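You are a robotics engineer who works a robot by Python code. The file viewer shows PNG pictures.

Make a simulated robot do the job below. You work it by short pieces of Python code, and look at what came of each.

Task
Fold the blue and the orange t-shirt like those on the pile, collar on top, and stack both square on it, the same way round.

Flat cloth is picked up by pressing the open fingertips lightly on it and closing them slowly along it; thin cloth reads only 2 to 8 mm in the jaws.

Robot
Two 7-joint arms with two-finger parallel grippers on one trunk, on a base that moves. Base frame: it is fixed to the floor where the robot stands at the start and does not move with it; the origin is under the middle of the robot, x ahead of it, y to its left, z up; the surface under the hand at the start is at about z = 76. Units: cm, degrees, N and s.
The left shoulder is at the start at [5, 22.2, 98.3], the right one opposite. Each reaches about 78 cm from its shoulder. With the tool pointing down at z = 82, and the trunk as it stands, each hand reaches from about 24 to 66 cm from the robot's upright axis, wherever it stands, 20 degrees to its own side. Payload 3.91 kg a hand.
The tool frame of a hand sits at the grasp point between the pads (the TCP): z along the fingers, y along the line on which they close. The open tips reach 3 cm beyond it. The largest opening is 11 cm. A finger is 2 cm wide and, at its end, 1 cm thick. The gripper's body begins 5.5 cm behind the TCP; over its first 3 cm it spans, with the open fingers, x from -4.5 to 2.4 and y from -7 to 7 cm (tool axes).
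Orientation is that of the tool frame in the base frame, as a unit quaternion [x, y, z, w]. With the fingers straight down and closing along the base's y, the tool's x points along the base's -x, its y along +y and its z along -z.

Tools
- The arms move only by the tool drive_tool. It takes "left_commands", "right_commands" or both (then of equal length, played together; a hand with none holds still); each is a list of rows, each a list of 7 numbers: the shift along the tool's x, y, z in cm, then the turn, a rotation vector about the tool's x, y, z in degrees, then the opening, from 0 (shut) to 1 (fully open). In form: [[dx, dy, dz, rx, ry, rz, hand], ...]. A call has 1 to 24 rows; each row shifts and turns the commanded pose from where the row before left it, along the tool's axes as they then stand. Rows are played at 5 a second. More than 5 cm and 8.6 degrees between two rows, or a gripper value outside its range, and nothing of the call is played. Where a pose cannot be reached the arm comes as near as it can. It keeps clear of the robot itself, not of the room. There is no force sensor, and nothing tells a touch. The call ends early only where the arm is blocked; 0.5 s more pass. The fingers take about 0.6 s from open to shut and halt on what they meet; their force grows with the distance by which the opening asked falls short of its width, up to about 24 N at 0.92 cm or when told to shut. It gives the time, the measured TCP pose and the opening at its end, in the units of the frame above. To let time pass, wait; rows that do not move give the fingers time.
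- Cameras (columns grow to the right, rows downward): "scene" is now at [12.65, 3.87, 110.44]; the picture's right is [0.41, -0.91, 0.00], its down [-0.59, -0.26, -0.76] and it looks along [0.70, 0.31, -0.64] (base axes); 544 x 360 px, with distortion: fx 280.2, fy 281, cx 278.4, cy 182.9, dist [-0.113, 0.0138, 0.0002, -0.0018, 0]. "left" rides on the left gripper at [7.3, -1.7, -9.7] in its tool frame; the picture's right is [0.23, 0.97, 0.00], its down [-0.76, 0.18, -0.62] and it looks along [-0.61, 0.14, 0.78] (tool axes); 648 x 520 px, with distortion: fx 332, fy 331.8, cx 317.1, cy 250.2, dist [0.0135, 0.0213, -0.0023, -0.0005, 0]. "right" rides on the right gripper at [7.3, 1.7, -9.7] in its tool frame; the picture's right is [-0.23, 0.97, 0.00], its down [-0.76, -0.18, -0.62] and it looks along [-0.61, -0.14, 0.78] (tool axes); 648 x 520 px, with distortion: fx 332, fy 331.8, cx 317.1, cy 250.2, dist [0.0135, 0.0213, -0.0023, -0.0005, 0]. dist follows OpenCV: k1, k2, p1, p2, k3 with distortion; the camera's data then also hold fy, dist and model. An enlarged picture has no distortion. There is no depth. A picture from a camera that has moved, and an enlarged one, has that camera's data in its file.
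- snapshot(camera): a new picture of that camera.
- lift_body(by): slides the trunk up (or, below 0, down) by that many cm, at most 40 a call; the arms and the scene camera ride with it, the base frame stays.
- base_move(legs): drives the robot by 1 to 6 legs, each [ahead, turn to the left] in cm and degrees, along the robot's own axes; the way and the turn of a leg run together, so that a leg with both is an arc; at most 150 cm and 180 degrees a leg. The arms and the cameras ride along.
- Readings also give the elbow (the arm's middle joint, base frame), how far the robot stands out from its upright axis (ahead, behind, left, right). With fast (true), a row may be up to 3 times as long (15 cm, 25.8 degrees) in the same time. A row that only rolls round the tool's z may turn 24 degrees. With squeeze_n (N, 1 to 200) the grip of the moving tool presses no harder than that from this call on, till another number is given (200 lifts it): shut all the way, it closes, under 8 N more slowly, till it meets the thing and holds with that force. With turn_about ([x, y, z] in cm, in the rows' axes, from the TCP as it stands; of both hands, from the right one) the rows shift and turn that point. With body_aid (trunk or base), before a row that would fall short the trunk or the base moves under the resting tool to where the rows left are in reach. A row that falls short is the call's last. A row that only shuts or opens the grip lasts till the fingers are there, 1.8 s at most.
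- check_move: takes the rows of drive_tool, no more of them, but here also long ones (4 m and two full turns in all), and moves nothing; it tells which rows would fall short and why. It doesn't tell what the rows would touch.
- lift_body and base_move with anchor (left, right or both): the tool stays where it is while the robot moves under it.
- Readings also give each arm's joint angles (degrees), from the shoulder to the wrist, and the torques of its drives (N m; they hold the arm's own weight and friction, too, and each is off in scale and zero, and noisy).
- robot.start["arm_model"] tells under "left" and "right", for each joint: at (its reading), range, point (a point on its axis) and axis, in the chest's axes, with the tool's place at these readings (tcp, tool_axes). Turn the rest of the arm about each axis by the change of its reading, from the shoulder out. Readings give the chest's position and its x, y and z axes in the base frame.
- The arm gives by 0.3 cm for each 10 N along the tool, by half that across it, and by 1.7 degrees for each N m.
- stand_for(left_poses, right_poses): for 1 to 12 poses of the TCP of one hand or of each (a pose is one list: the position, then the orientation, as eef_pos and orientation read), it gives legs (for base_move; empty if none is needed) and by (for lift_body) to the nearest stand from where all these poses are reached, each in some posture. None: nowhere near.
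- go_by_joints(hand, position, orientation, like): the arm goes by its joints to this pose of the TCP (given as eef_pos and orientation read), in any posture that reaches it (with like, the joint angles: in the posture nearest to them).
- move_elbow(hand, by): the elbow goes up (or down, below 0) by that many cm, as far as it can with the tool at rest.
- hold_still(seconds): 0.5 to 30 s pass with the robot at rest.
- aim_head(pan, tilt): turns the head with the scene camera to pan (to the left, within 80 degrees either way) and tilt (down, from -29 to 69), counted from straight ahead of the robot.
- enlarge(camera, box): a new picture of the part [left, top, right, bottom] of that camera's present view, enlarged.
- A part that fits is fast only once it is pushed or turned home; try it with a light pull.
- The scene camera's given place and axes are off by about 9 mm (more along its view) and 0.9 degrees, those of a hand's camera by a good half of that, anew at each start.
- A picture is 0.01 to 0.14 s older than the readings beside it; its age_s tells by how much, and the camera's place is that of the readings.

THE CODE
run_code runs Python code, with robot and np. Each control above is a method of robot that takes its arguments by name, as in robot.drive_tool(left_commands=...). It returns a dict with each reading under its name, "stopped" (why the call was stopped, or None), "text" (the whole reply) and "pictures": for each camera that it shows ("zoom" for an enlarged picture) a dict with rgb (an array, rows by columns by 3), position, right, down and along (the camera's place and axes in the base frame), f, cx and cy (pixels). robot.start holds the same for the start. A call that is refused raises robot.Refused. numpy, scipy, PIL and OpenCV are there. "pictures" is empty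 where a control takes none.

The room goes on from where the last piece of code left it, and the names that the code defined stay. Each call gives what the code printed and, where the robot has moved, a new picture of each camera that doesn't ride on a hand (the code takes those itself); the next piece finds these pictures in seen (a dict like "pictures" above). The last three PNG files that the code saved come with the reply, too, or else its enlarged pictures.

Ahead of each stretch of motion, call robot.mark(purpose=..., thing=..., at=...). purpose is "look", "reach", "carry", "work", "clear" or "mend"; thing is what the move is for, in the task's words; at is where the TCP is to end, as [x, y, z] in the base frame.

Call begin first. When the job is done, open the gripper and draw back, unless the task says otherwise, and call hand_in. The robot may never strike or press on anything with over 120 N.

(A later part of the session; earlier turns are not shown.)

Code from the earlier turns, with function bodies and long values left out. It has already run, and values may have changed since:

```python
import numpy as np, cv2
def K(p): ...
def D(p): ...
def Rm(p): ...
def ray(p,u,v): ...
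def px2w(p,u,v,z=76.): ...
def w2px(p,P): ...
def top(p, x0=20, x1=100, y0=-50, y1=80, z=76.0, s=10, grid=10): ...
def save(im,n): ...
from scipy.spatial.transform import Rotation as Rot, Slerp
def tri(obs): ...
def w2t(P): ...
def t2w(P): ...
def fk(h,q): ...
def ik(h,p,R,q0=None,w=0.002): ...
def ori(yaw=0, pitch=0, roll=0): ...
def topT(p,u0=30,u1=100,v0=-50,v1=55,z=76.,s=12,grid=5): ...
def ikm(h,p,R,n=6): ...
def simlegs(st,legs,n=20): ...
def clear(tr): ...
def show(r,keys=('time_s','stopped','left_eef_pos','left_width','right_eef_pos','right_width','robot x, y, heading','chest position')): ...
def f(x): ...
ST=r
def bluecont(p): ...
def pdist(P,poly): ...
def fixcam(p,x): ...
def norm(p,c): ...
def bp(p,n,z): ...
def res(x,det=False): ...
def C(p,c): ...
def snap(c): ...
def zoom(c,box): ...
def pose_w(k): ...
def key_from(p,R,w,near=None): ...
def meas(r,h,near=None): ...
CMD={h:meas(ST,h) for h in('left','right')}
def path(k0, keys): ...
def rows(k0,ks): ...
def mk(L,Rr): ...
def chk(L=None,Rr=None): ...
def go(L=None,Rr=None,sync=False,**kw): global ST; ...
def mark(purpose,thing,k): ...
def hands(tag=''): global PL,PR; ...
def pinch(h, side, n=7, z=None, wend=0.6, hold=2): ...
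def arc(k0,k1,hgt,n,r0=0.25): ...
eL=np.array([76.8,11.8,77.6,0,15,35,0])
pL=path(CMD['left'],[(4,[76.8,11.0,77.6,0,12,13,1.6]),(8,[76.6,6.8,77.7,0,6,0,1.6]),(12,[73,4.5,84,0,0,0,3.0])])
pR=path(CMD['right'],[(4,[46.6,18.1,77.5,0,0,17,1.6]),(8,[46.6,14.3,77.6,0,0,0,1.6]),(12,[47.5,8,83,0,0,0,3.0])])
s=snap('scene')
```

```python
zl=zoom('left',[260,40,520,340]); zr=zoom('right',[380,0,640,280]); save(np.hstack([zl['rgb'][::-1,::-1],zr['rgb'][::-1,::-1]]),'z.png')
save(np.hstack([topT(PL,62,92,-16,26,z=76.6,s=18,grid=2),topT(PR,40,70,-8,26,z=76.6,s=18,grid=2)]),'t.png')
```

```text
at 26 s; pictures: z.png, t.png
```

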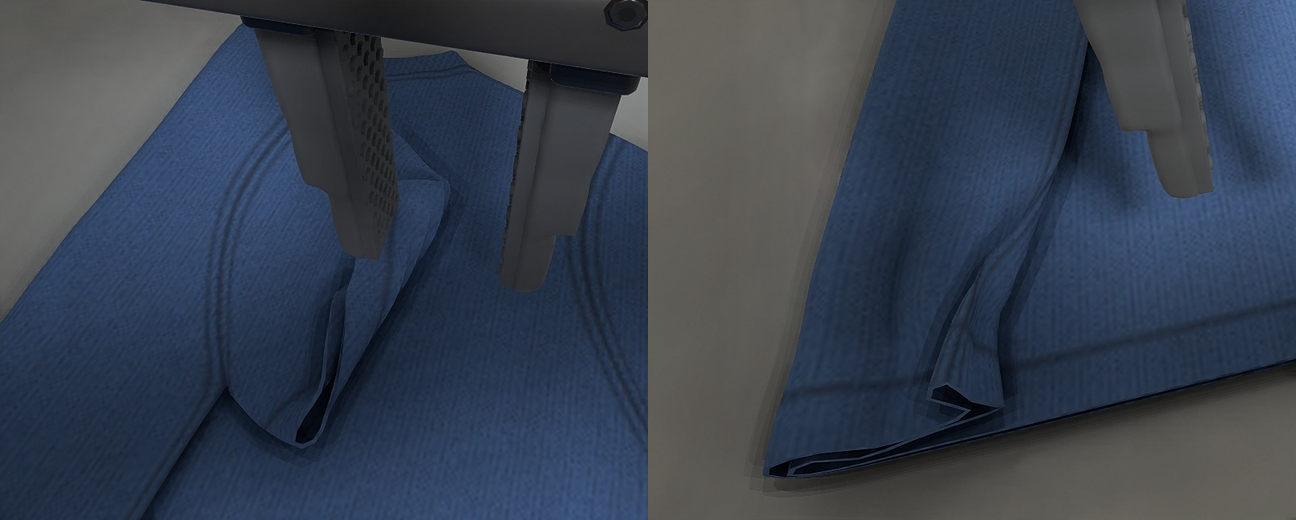

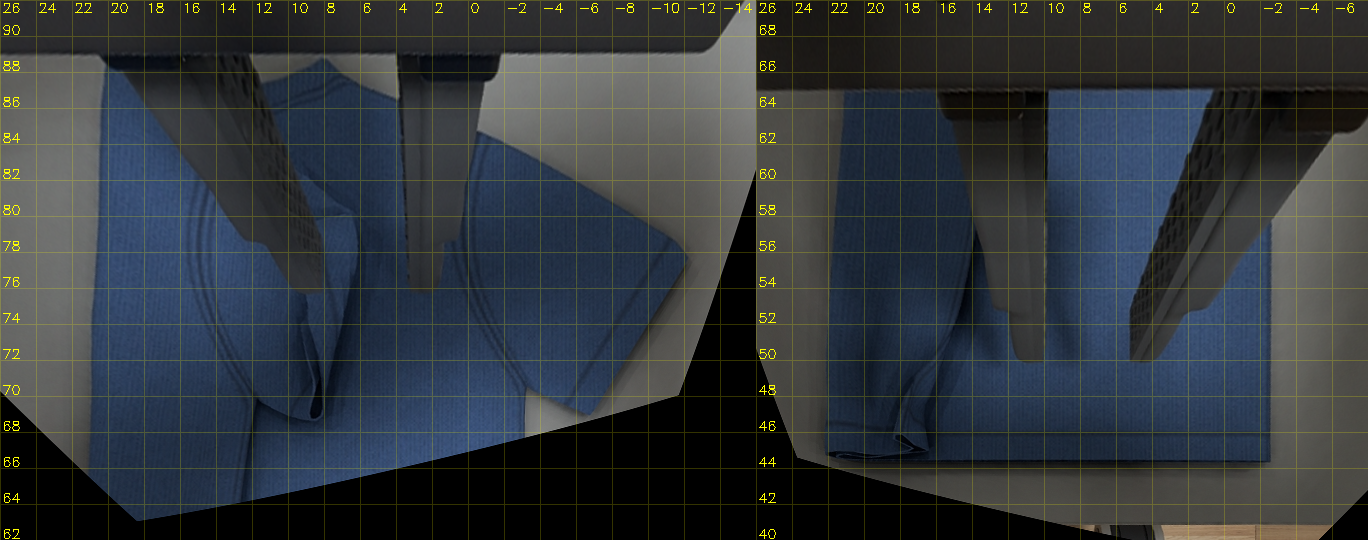

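```python
g=np.array([76.6,8.2,76.75,0,0,0,4.8])
pL=path(CMD['left'],[(5,[76.4,8.1,79,0,0,0,4.8]),(8,g)])
pR=path(CMD['right'],[(8,[58,-12,85,0,0,0,4.0])])
mark('mend','blue t-shirt',g)
go(pL,pR)
go(pinch('left',0,n=6,hold=1))
PL=snap('left'); zl=zoom('left',[180,100,480,340]); save(np.hstack([PL['rgb'][::-1,::-1],zl['rgb'][::-1,::-1]]),'z.png')
```

```text
left cmd [76.6   8.2  76.75  0.    0.    0.    4.8 ] is [76.65  8.14 76.68  0.26 -0.24 -0.1   4.78] tq [14.59  0.18  4.77 -0.48 -0.09  0.05  0.1 ]
right cmd [ 58. -12.  85.   0.   0.   0.   4.] is [ 58.04 -11.9   85.09   0.03  -0.2    0.36   4.02] tq [ 9.41 -1.86  4.47 -0.8  -0.02 -0.02  0.05]
t 28.3 stopped None chest z 106.45
left cmd [76.6   8.2  76.75  0.    0.    0.    0.  ] is [76.62  8.16 76.72  0.26 -0.23  0.02  0.46] tq [14.79 -0.25  4.75 -0.97 -0.01  0.08  0.08]
t 31.1 stopped None chest z 106.45
at 31 s; pictures: scene, z.png
```

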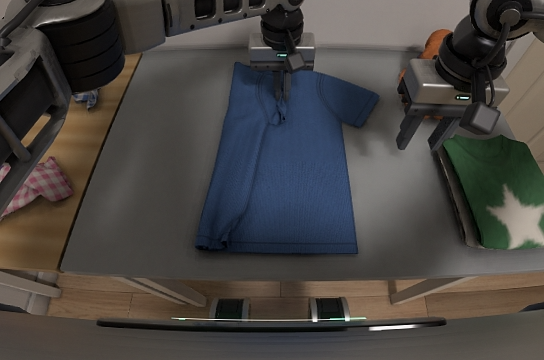

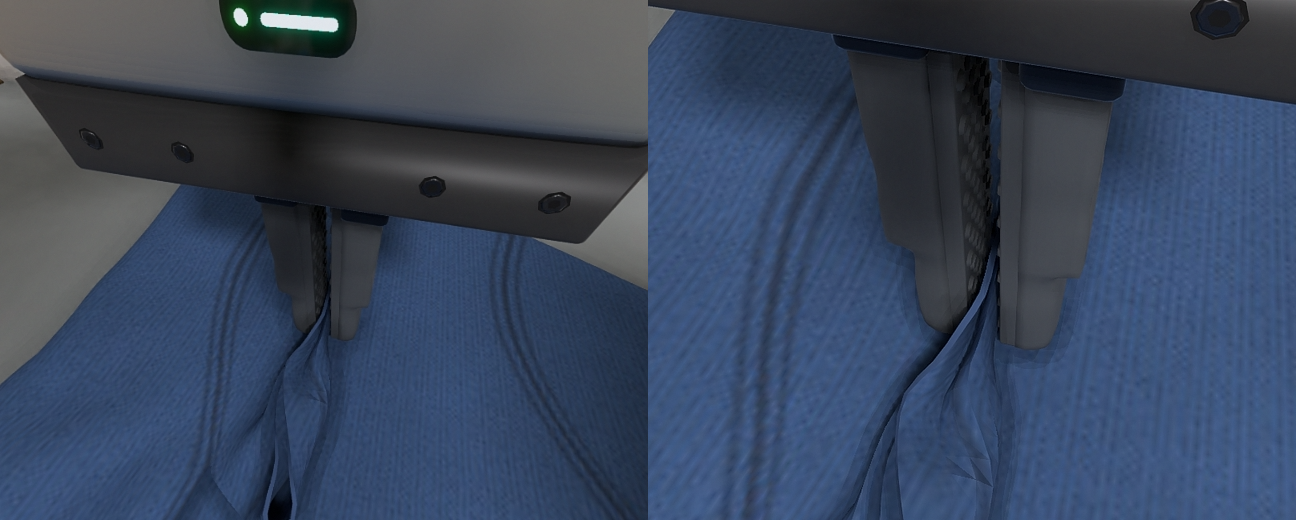

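```python
s=snap('scene'); save(topT(s,38,95,-20,42,z=76.5,s=16),'ts.png')
```

```text
at 31 s; pictures: ts.png
```

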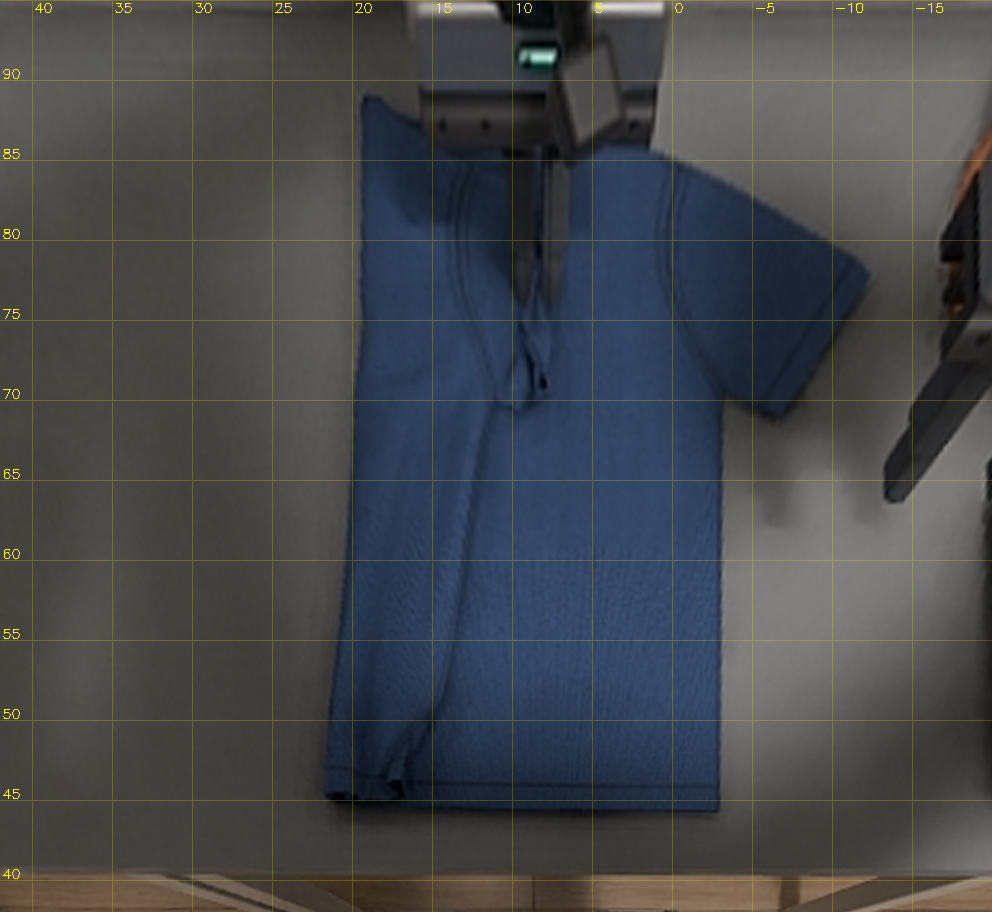

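```python
e=np.array([76.7,14.2,77.7,0,5,28,0])
pL=path(CMD['left'],[(3,[76.6,12,81,0,0,0,0]),(6,[76.6,19,83.8,0,0,0,0]),(9,[76.6,24.5,83.6,0,0,0,0]),(12,[76.7,19.5,83.2,0,1,8,0]),(15,[76.7,15.6,80.5,0,4,21,0]),(17,e)])
chk(pL); mark('mend','blue t-shirt',e)
go(pL)
s=snap('scene'); save(topT(s,38,95,-20,42,z=76.5,s=16),'ts.png')
PL=snap('left'); save(PL['rgb'][::-1,::-1].copy(),'z.png')
```

```text
left_commands 17 max step 2.78 4.82
every row is in reach
left cmd [76.7 14.2 77.7  0.   5.  28.   0. ] is [76.77 14.13 77.78 -0.06  5.15 28.09  0.45] tq [14.18 -0.44  4.03 -1.61 -0.42 -0.22  0.07]
t 34.9 stopped None chest z 106.4
at 35 s; pictures: scene, ts.png, z.png
```

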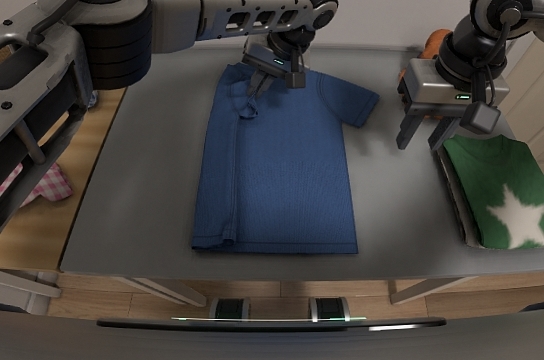

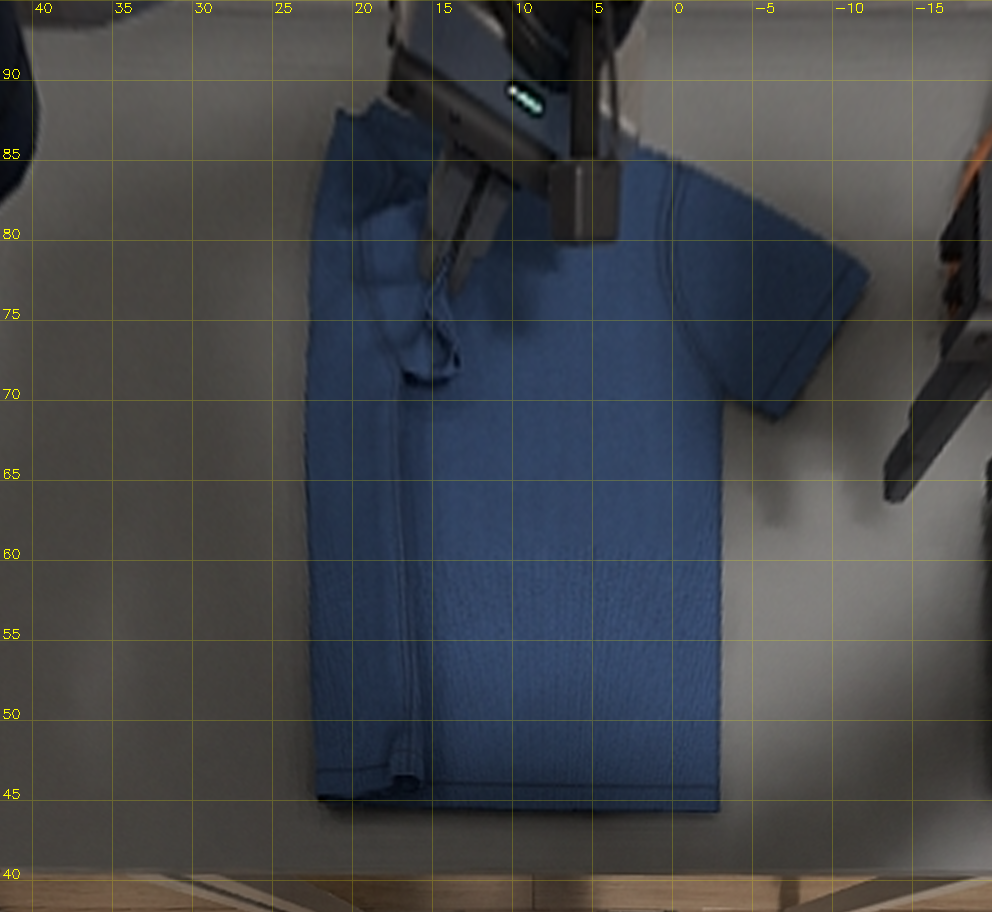

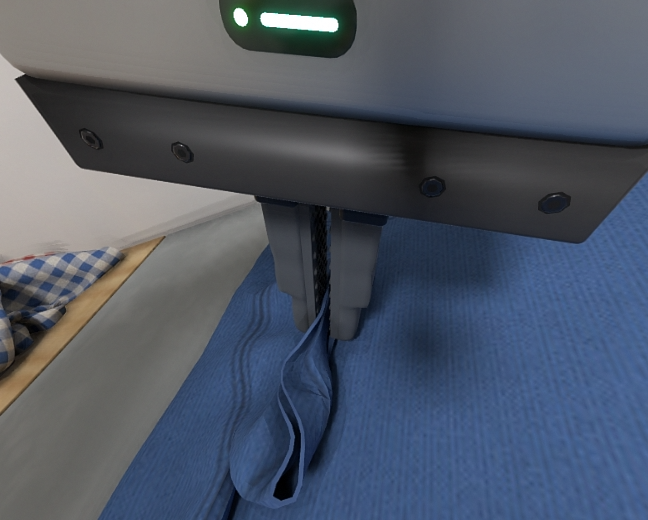

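```python
gL=np.array([46.6,-1.1,78.5,0,0,0,3.6]); gR=np.array([76.0,-9.0,78.5,0,0,0,3.8])
pL=path(CMD['left'],[(2,[76.7,13.5,77.7,0,5,28,0]),(4,[76.7,14.2,78.3,0,5,28,2.4]),(7,[75.5,12.5,83,0,3,18,3]),(14,[56,10,85,0,0,0,3.6]),(19,[47.5,0.5,81.5,0,0,0,3.6]),(21,gL)])
pR=path(CMD['right'],[(8,[60,-12.5,85,0,0,0,4]),(17,[74.5,-10.5,83,0,0,0,3.8]),(21,gR)])
chk(pL,pR); mark('reach','blue t-shirt',gL)
go(pL,pR)
hands()
save(np.hstack([topT(PL,40,60,-10,10,z=76.3,s=30,grid=2),topT(PR,68,88,-18,2,z=76.3,s=30,grid=2)]),'t.png')
```

```text
left_commands 21 max step 3.51 4.24
right_commands 21 max step 2.19 0.0
every row is in reach
left cmd [46.6 -1.1 78.5  0.   0.   0.   3.6] is [46.53 -1.13 78.44 -0.08  0.12  0.11  3.57] tq [ 9.56  0.64  6.54  0.22 -0.08  0.15  0.06]
right cmd [76.  -9.  78.5  0.   0.   0.   3.8] is [75.91 -8.9  78.45  0.03 -0.24 -0.1   3.91] tq [14.32  0.1   4.84 -0.95  0.07 -0.07  0.03]
t 39.6 stopped None chest z 106.39
at 40 s; pictures: scene, h.png, t.png
```

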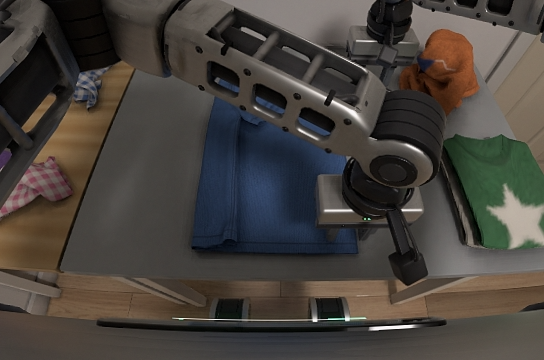

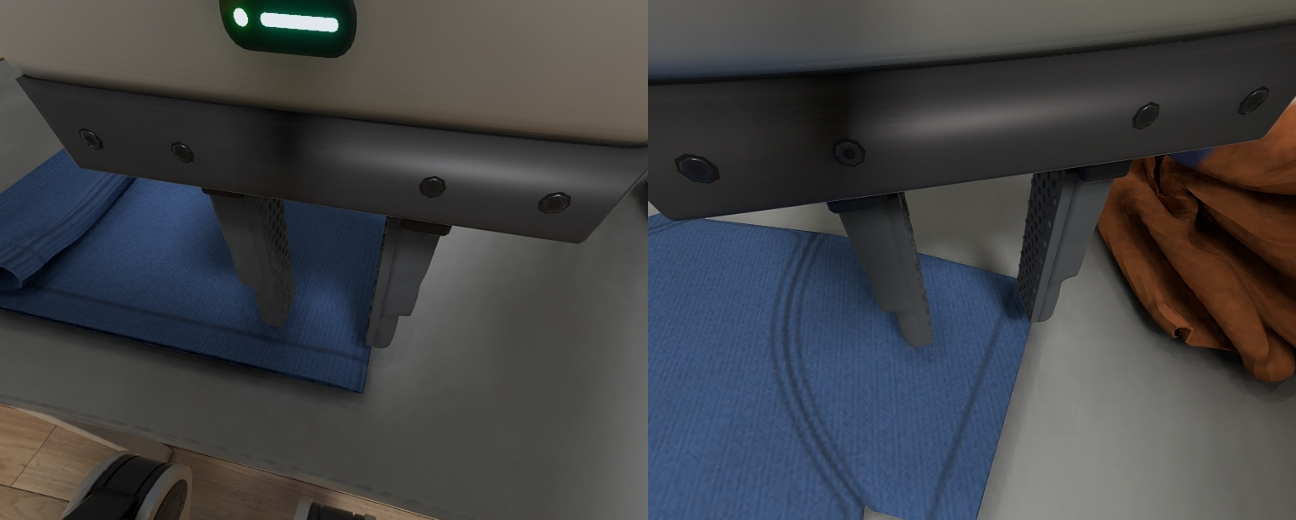

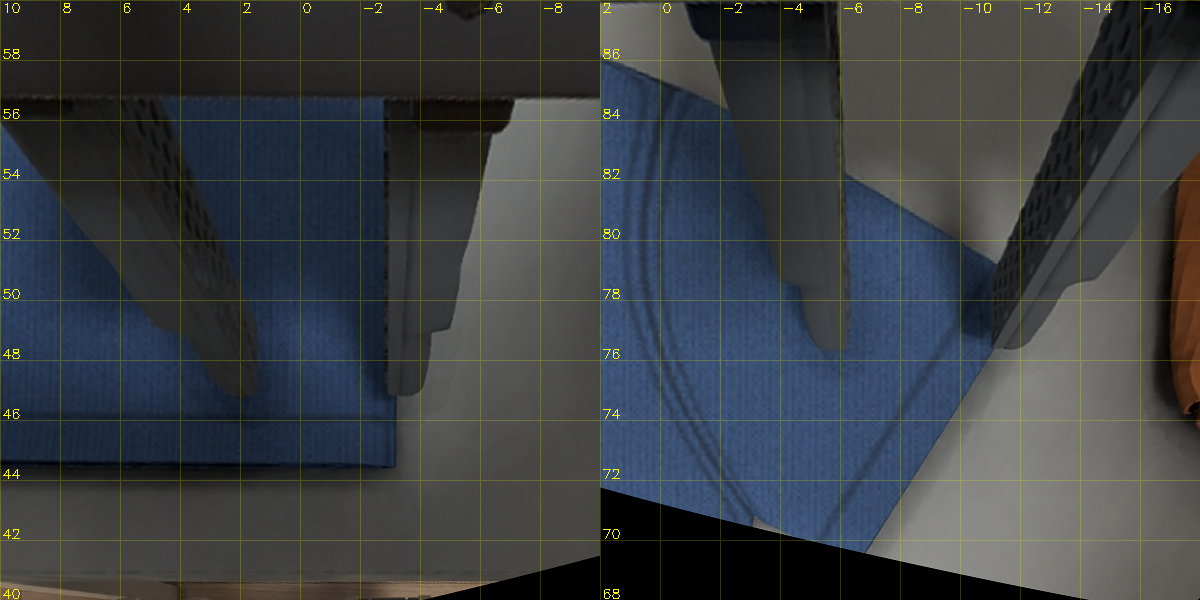

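```python
gL=np.array([46.5,-1.45,76.0,0,0,0,3.6]); gR=np.array([76.4,-9.3,76.0,0,0,0,3.8])
def down_pinch(h,g,side,nd=4,n=7,hold=1):
    p=path(CMD[h],[(nd,g)]); keep=CMD[h]; CMD[h]=np.array(g,float); q=pinch(h,side,n=n,hold=hold); CMD[h]=keep
    return p+[p[-1]]+q
mark('reach','blue t-shirt',gL)
go(down_pinch('left',gL,+1),down_pinch('right',gR,+1))
hands()
def zz():
    zl=zoom('left',[190,110,470,335]); zr=zoom('right',[180,110,460,335]); save(np.hstack([zl['rgb'][::-1,::-1],zr['rgb'][::-1,::-1]]),'z.png')
zz()
```

```text
left cmd [46.5   0.05 76.    0.    0.    0.    0.  ] is [46.48  0.03 76.11 -0.2   0.35  0.09  0.56] tq [ 8.39  0.23  3.96  0.31  0.1  -0.21  0.04]
right cmd [76.4 -7.7 76.   0.   0.   0.   0. ] is [76.56 -7.51 76.23  0.26  0.35  0.09  0.41] tq [12.53  0.07  3.26 -1.05 -0.07 -0.08  0.  ]
t 47.5 stopped None chest z 106.39
at 48 s; pictures: scene, h.png, z.png
```

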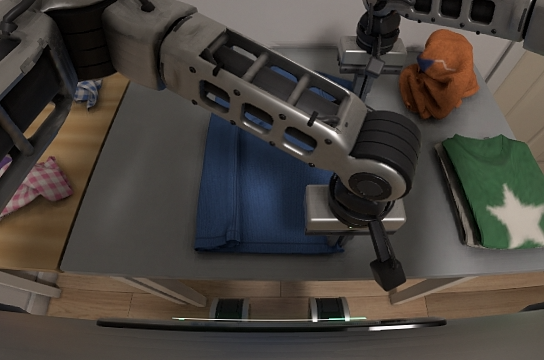

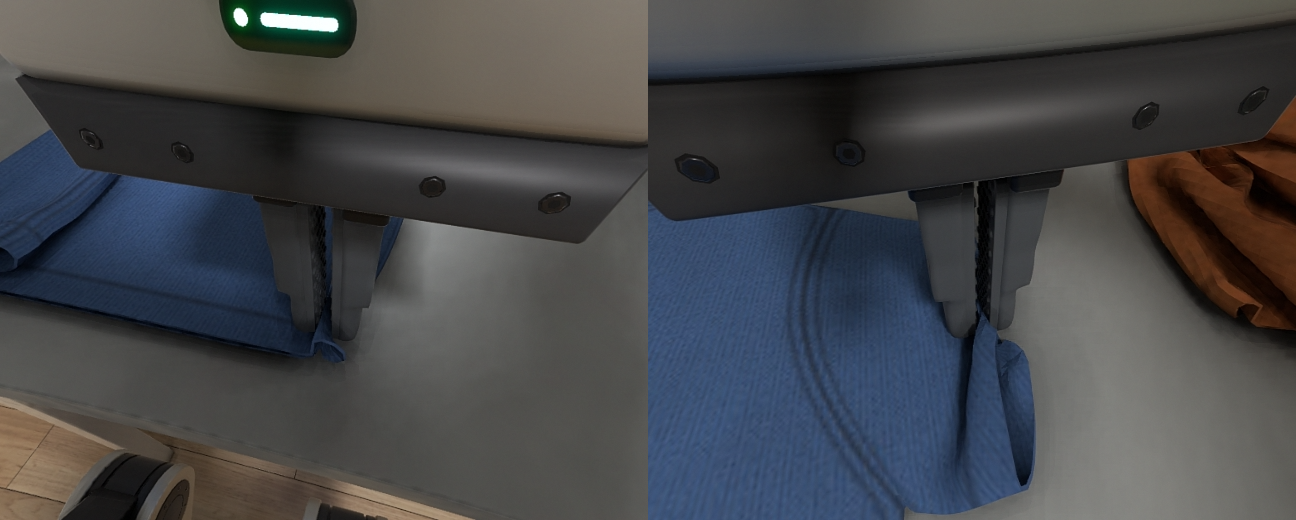

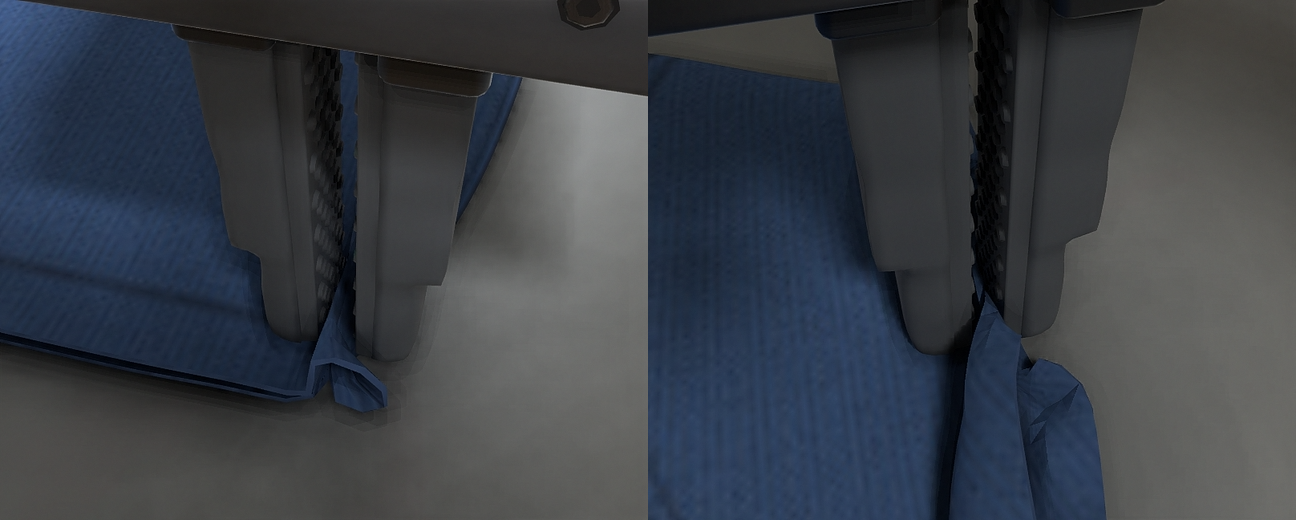

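```python
eL=np.array([46.5,8.1,77.4,0,0,-38,0]); eR=np.array([76.4,15.5,78.4,0,20,-22,0])
pL=arc(CMD['left'],eL,3.5,15); pR=arc(CMD['right'],eR,9.3,15)
a=mk(pL,pR); t=robot.check_move(**a)['text']; print(t)
if 'every row' in t:
    mark('work','blue t-shirt',eR); go(pL,pR); hands()
    s=snap('scene'); save(topT(s,38,95,-20,42,z=76.5,s=16),'ts.png')
```

```text
every row is in reach
left cmd [ 46.5   8.1  77.4   0.    0.  -38.    0. ] is [ 46.51   8.22  77.36  -0.08   0.04 -37.93   0.35] tq [ 7.63  0.42  4.69  2.66 -0.09  0.66  0.1 ]
right cmd [ 76.4  15.5  78.4   0.   20.  -22.    0. ] is [ 76.65  15.56  78.41  -0.07  19.86 -21.7    0.4 ] tq [13.1  -0.29  2.27 -2.04 -0.34  0.07 -0.06]
t 50.9 stopped None chest z 106.47
at 51 s; pictures: scene, h.png, ts.png
```

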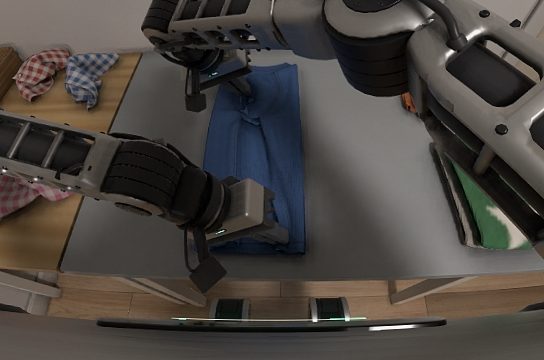

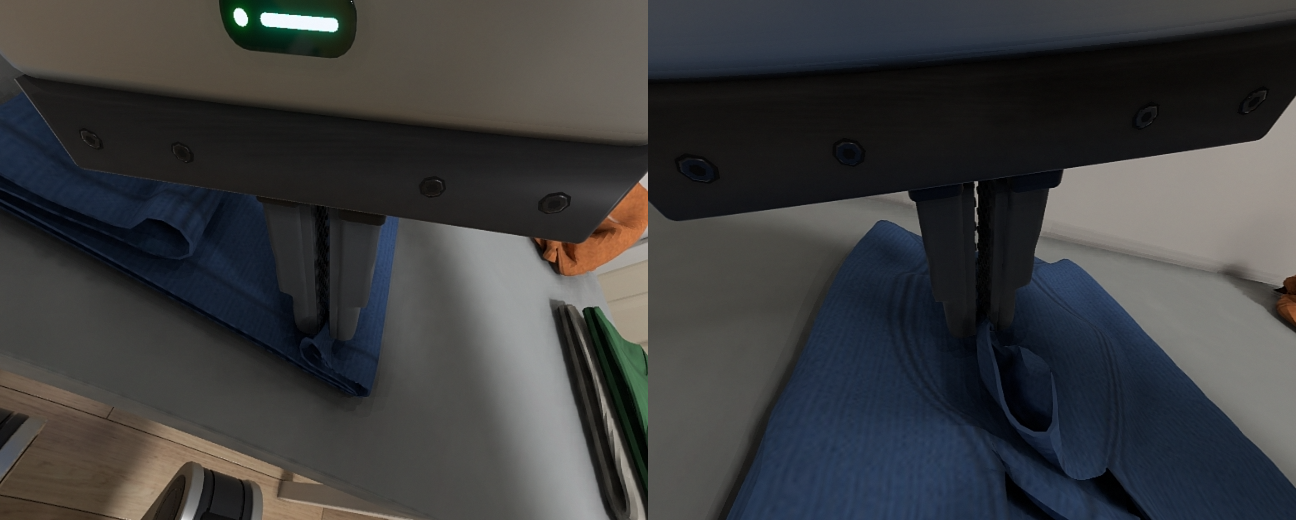

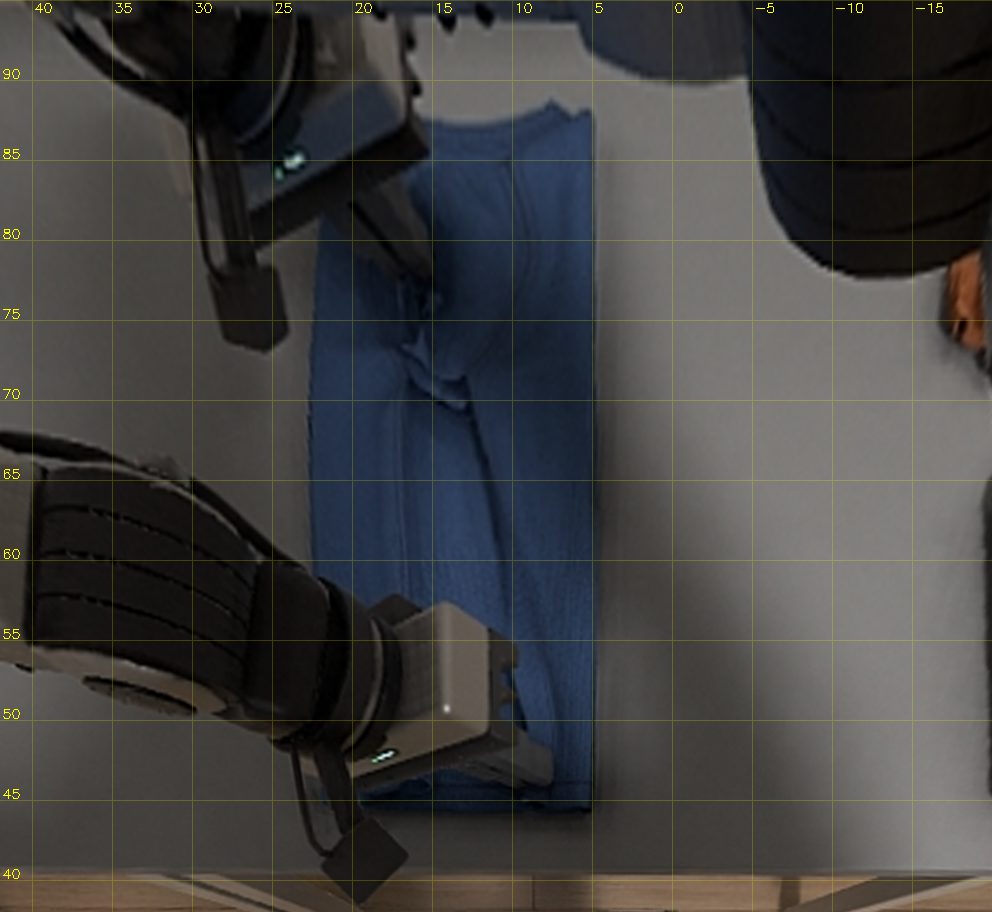

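```python
def release(h,w=2.4,back=6,lower=None,nopen=3,nback=4,endori=None):
    k0=CMD[h].copy(); R=ori(*k0[3:6]); y=R[:,1]; up=y*np.sign(y[2]) if abs(y[2])>0.05 else 0*y
    k1=k0.copy(); k1[6]=w; k1[:3]+=up*(w-0.4)/2*0.8
    k2=k1.copy(); k2[:3]-=R[:,2]*back
    if endori is not None: k2[3:6]=endori
    return [(nopen,k1),(nopen+nback,k2)]
pL=path(CMD['left'],release('left',endori=[0,0,-20])); pR=path(CMD['right'],release('right',endori=[0,12,-8]))
mark('clear','blue t-shirt',pR[-1]); go(pL,pR); hands(); zz()
s=snap('scene'); save(topT(s,38,95,-20,42,z=76.5,s=16),'ts.png')
```

```text
left cmd [ 46.5   11.16  82.62   0.     0.   -20.     2.4 ] is [ 46.54  11.2   82.62   0.02   0.17 -20.22   2.33] tq [ 8.08 -0.49  5.29  0.15 -0.2   0.47  0.11]
right cmd [74.35 16.87 83.93  0.   12.   -8.    2.4 ] is [74.28 16.98 84.13  0.07 12.08 -7.88  2.38] tq [13.22  0.16  3.3  -2.18 -0.23  0.01 -0.02]
t 53.0 stopped None chest z 106.47
at 53 s; pictures: scene, h.png, z.png, ts.png
```

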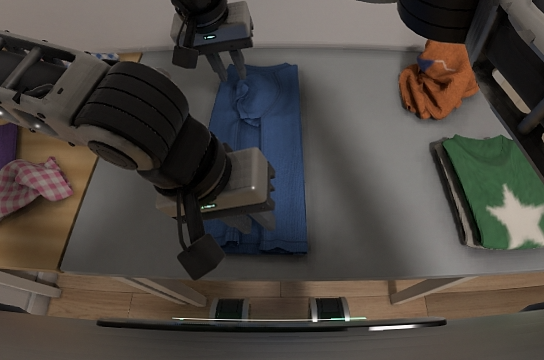

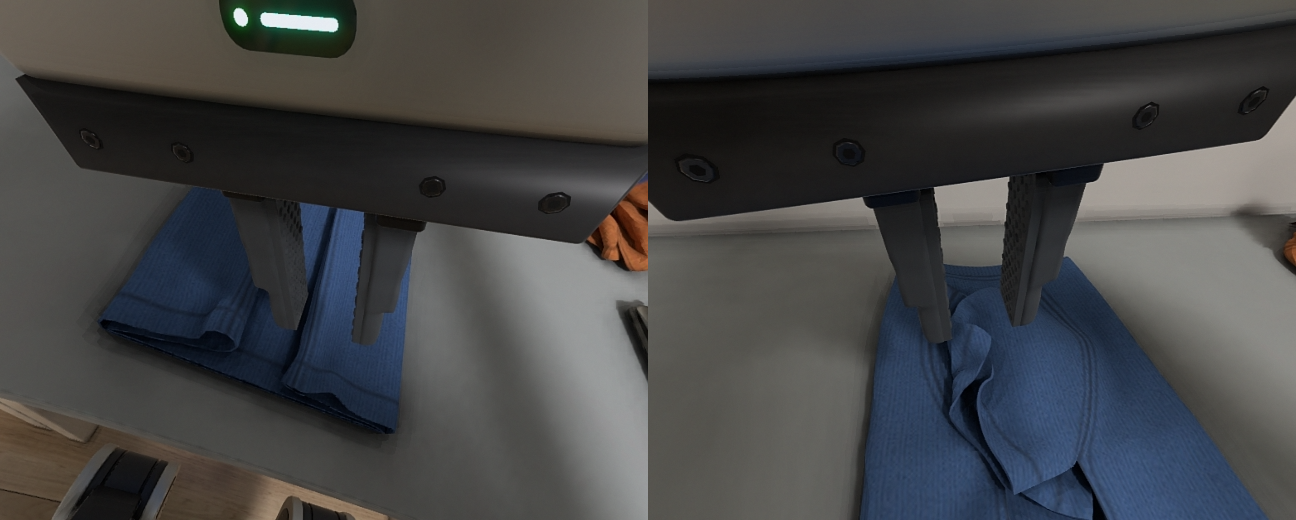

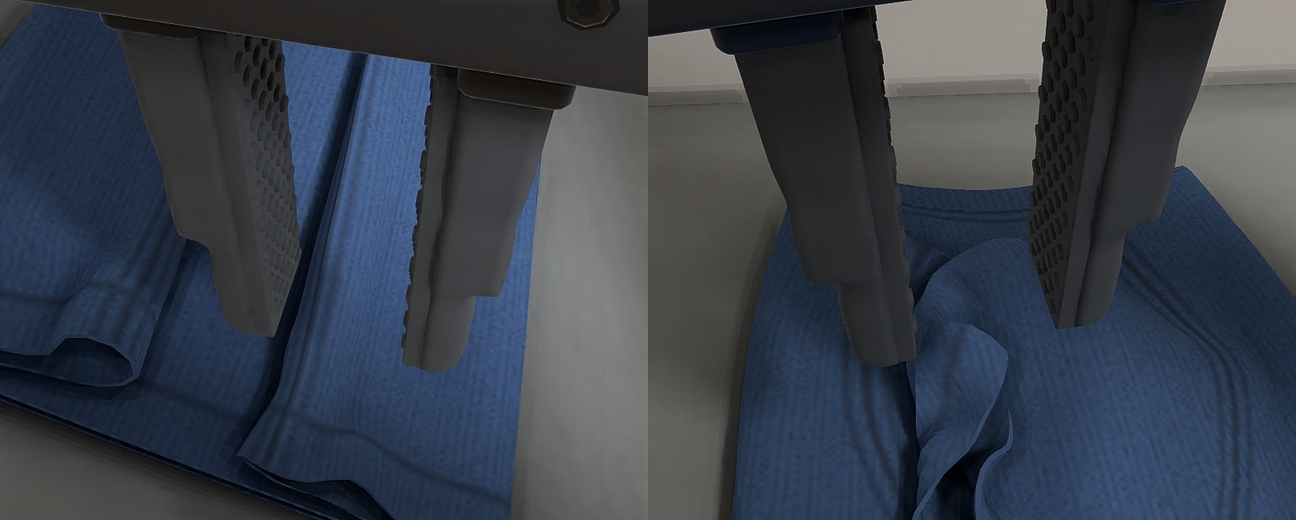

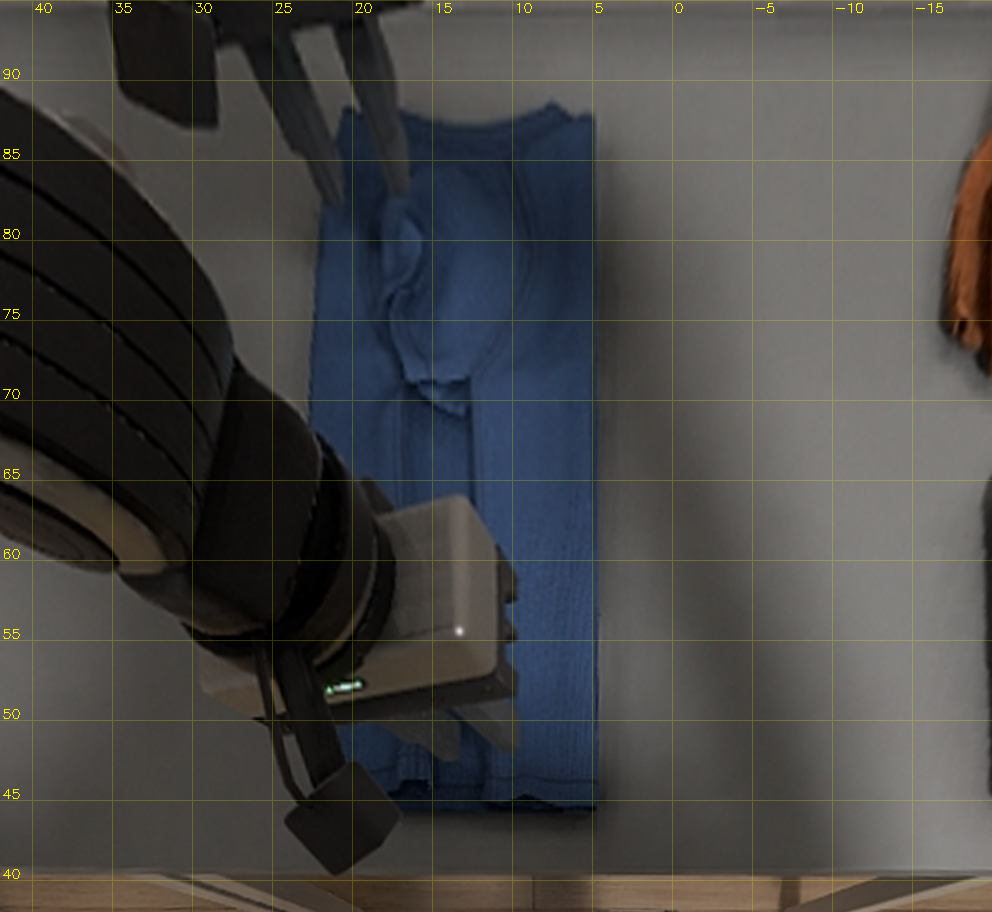

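```python
def ikk(h,k,stand,q0=None):
    # stand=(u,v,heading,chest z) in the table frame
    Rb=Rot.from_euler('z',stand[2],degrees=True).as_matrix(); R=ori(*k[3:6]); p=np.array(k[:3])-3*R[:,2]-[stand[0],stand[1],stand[3]]
    if q0 is None: q0=ST[h+'_joint angles']
    return ik(h,Rb.T@p,Rb.T@R,q0)
def stand():
    x,y,h=ST['robot x, y, heading']; c=w2t(ST['chest position']); ax=ST['chest axes'][0]
    return np.array([c[0],c[1],np.degrees(np.arctan2(ax[1],ax[0]))-8.8,c[2]])
print(stand())
for st_ in [(25.4,8.6,0.4,106.4),(25.4,8.6,0.4,102),(24.4,8.6,0.4,100)]:
    for h,k in [('left',[86.5,19.3,76.4,-90,0,0]),('left',[86.5,19.3,76.4,-90,10,0]),('right',[86.5,6.6,76.4,-90,-15,0]),('right',[86.5,6.6,76.4,-90,-25,0])]:
        q,e=ikk(h,k,st_); print(st_,h,k,round(e,2),q.round(0))
for st_ in [(12,8.6,0.4,102),(14,8.6,0.4,102),(12,8.6,0.4,106)]:
    for h,k in [('left',[47.4,19.3,78,-90,10,35]),('right',[47.4,6.6,78,-90,-15,35])]:
        q,e=ikk(h,k,st_); print(st_,h,k,round(e,2),q.round(0),fk(h,q)[2][5].round(0))
z=zoom('scene',[200,50,320,130]); save(z['rgb'],'z.png'); save(topT(z,70,92,0,26,z=76.7,s=30,grid=2),'t.png')
```

```text
[ 21.97   8.57   0.41 106.47]
(25.4, 8.6, 0.4, 106.4) left [86.5, 19.3, 76.4, -90, 0, 0] 0.02 [ 83.   1. -95.  26.  92. -81. -65.]
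(25.4, 8.6, 0.4, 106.4) left [86.5, 19.3, 76.4, -90, 10, 0] 0.01 [ 82.   8. -90.  32.  96. -78. -67.]
(25.4, 8.6, 0.4, 106.4) right [86.5, 6.6, 76.4, -90, -15, 0] 0.0 [ 82.  -5. -96.  18. -73.  75. -69.]
(25.4, 8.6, 0.4, 106.4) right [86.5, 6.6, 76.4, -90, -25, 0] 0.0 [ 80.   3. -93.  27. -68.  71. -71.]
(25.4, 8.6, 0.4, 102) left [86.5, 19.3, 76.4, -90, 0, 0] 0.01 [ 88.   3. -95.  31.  93. -85. -63.]
(25.4, 8.6, 0.4, 102) left [86.5, 19.3, 76.4, -90, 10, 0] 0.01 [ 86.  10. -89.  36.  97. -82. -65.]
(25.4, 8.6, 0.4, 102) right [86.5, 6.6, 76.4, -90, -15, 0] 0.0 [ 87.  -1. -97.  26. -72.  78. -64.]
(25.4, 8.6, 0.4, 102) right [86.5, 6.6, 76.4, -90, -25, 0] 0.0 [ 85.   6. -93.  33. -67.  73. -67.]
(24.4, 8.6, 0.4, 100) left [86.5, 19.3, 76.4, -90, 0, 0] 0.02 [ 89.  -2. -93.  19.  92. -88. -69.]
(24.4, 8.6, 0.4, 100) left [86.5, 19.3, 76.4, -90, 10, 0] 0.01 [ 88.   6. -88.  28.  97. -85. -69.]
(24.4, 8.6, 0.4, 100) right [86.5, 6.6, 76.4, -90, -15, 0] 0.08 [ 88. -10. -94.   8. -73.  83. -73.]
(24.4, 8.6, 0.4, 100) right [86.5, 6.6, 76.4, -90, -25, 0] 0.0 [ 87.   2. -91.  24. -67.  77. -70.]
(12, 8.6, 0.4, 102) left [47.4, 19.3, 78, -90, 10, 35] 1.06 [ 116.   33. -133.  144.   40.  -62.   34.] [24. 14. -6.]
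(12, 8.6, 0.4, 102) right [47.4, 6.6, 78, -90, -15, 35] 0.0 [  58.   30.  -79.  139. -150.   96.    2.] [23. -8. -7.]
(14, 8.6, 0.4, 102) left [47.4, 19.3, 78, -90, 10, 35] 2.55 [ 110.   34. -126.  144.   44.  -68.   29.] [24. 13. -6.]
(14, 8.6, 0.4, 102) right [47.4, 6.6, 78, -90, -15, 35] 0.0 [  53.   28.  -78.  143. -154.  101.    1.] [21. -8. -7.]
(12, 8.6, 0.4, 106) left [47.4, 19.3, 78, -90, 10, 35] 0.0 [ 115.   23. -145.  143.   25.  -61.   50.] [ 23.  14. -10.]
(12, 8.6, 0.4, 106) right [47.4, 6.6, 78, -90, -15, 35] 0.0 [  49.   31.  -81.  136. -160.   92.   -2.] [ 23.  -8. -11.]
at 53 s; pictures: z.png, t.png
```

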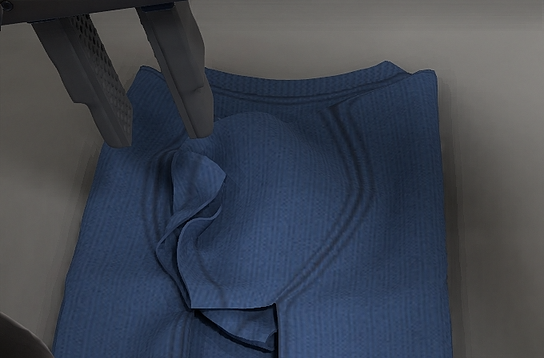

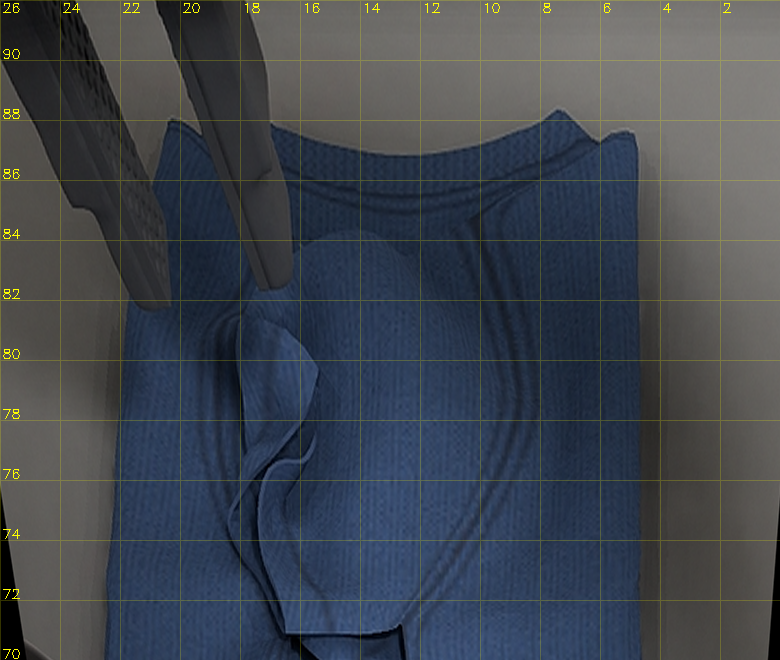

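```python
def resync(r):
    global ST
    ST=r
    for h in('left','right'):
        w=CMD[h][6]; CMD[h]=meas(r,h,CMD[h]); CMD[h][6]=w
    print(r['stopped'],'t',r['time_s'],'stand',stand(),CMD)
gL=np.array([85.6,19.3,79.3,-90,5,-3,3.5]); gR=np.array([85.6,6.3,79.3,-90,-18,-3,3.5])
mark('reach','blue t-shirt',gL)
resync(robot.base_move(legs=[[3.4,0]]))
pL=path(CMD['left'],[(6,[58,24,85,-25,0,-10,3.5]),(13,[77,23,84.5,-72,4,-3,3.5]),(18,gL)])
pR=path(CMD['right'],[(6,[77,7,85.5,-25,0,0,3.5]),(13,[82.5,4.5,84,-72,-14,-1,3.5]),(18,gR)])
chk(pL,pR)
```

```text
None t 54.1 stand [ 25.41   8.61   0.41 106.4 ] {'left': array([ 49.93,  11.24,  82.62,   0.02,   0.17, -20.22,   2.4 ]), 'right': array([77.85, 17.07, 83.97,  0.07, 12.08, -7.88,  2.4 ])}
left_commands 18 max step 3.18 7.68
right_commands 18 max step 2.24 7.95
every row is in reach
at 54 s; pictures: scene
```

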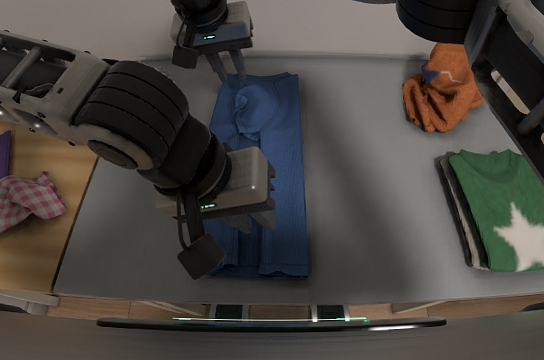

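```python
mark('reach','blue t-shirt',gL); go(pL,pR); hands()
save(np.hstack([topT(PL,76,96,4,26,z=76.7,s=28,grid=2),topT(PR,76,96,-2,20,z=76.7,s=28,grid=2)]),'t.png')
```

```text
left cmd [ 85.6  19.3  79.3 -90.    5.   -3.    3.5] is [ 85.69  19.34  79.24 -90.08   4.97  -2.98   3.45] tq [16.11  0.17  3.08 -0.75 -0.06  0.11  0.11]
right cmd [ 85.6   6.3  79.3 -90.  -18.   -3.    3.5] is [ 85.58   6.27  79.31 -90.21 -18.01  -2.91   3.46] tq [16.38 -0.26  2.2  -0.54  0.29 -0.24  0.07]
t 58.2 stopped None chest z 106.41
at 58 s; pictures: scene, h.png, t.png
```

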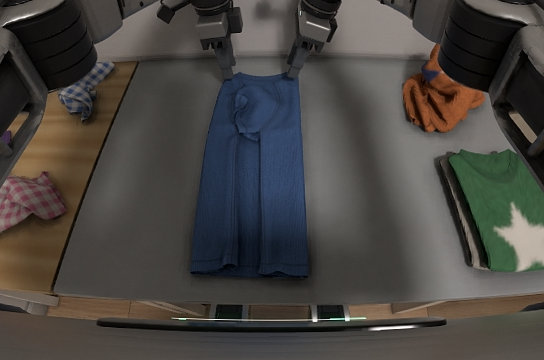

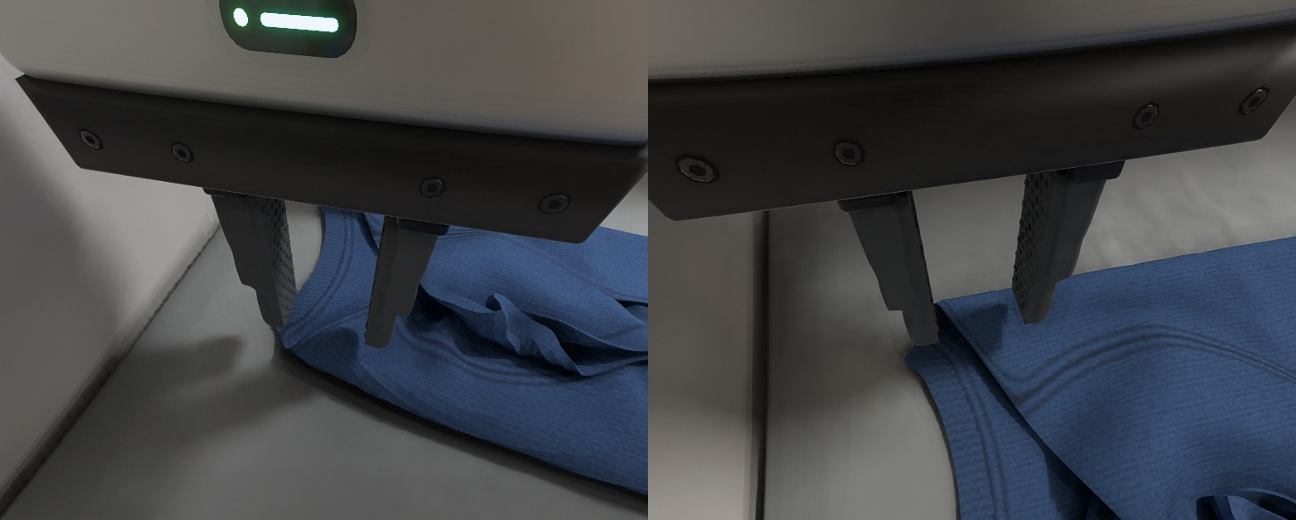

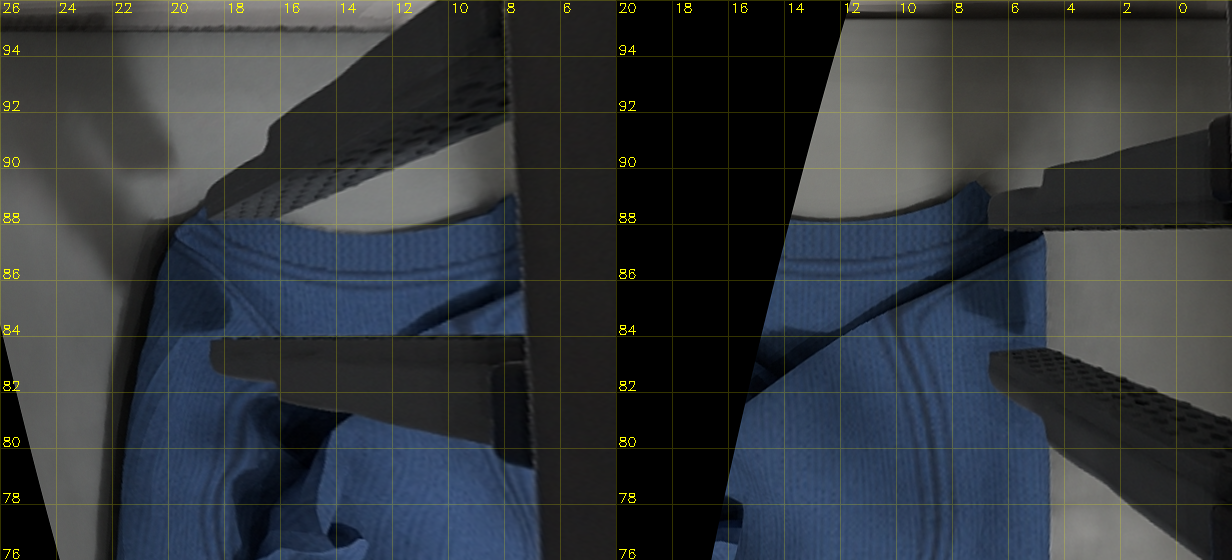

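```python
def pinch(h,side,n=7,z=None,wend=0.6,hold=1,dz=0):
    k0=CMD[h].copy(); y=ori(*k0[3:6])[:,1].copy(); y[2]=0; out=[]
    for i in range(1,n+1):
        k=k0.copy(); k[6]=k0[6]*(1-i/n); wl=k0[6]*(1-(i+0.7)/n); k[:3]+=side*y*(k0[6]-max(wl,wend))/2; k[2]+=dz*i/n
        out.append(k)
    return out+[out[-1]]*hold
def down_pinch(h,g,side,nd=4,n=7,hold=1,**kw):
    p=path(CMD[h],[(nd,g)]); keep=CMD[h]; CMD[h]=np.array(g,float); q=pinch(h,side,n=n,hold=hold,**kw); CMD[h]=keep
    return p+[p[-1]]+q
gL=np.array([85.9,19.5,76.25,-90,5,-3,3.5]); gR=np.array([85.9,6.0,76.45,-90,-18,-3,3.5])
mark('reach','blue t-shirt',gL)
go(down_pinch('left',gL,-1),down_pinch('right',gR,-1)); hands(); zz()
```

```text
left cmd [ 84.45  19.5   76.25 -90.     5.    -3.     0.  ] is [ 84.47  19.41  76.44 -90.16   5.07  -2.91   0.45] tq [13.69  0.32  2.97 -1.04 -0.11 -0.19  0.04]
right cmd [ 84.45   6.    76.45 -90.   -18.    -3.     0.  ] is [ 84.36   5.86  76.74 -90.07 -18.05  -3.22   0.27] tq [14.46 -0.11  2.16 -0.59  0.06 -0.19  0.  ]
t 61.6 stopped None chest z 106.43
at 62 s; pictures: scene, h.png, z.png
```

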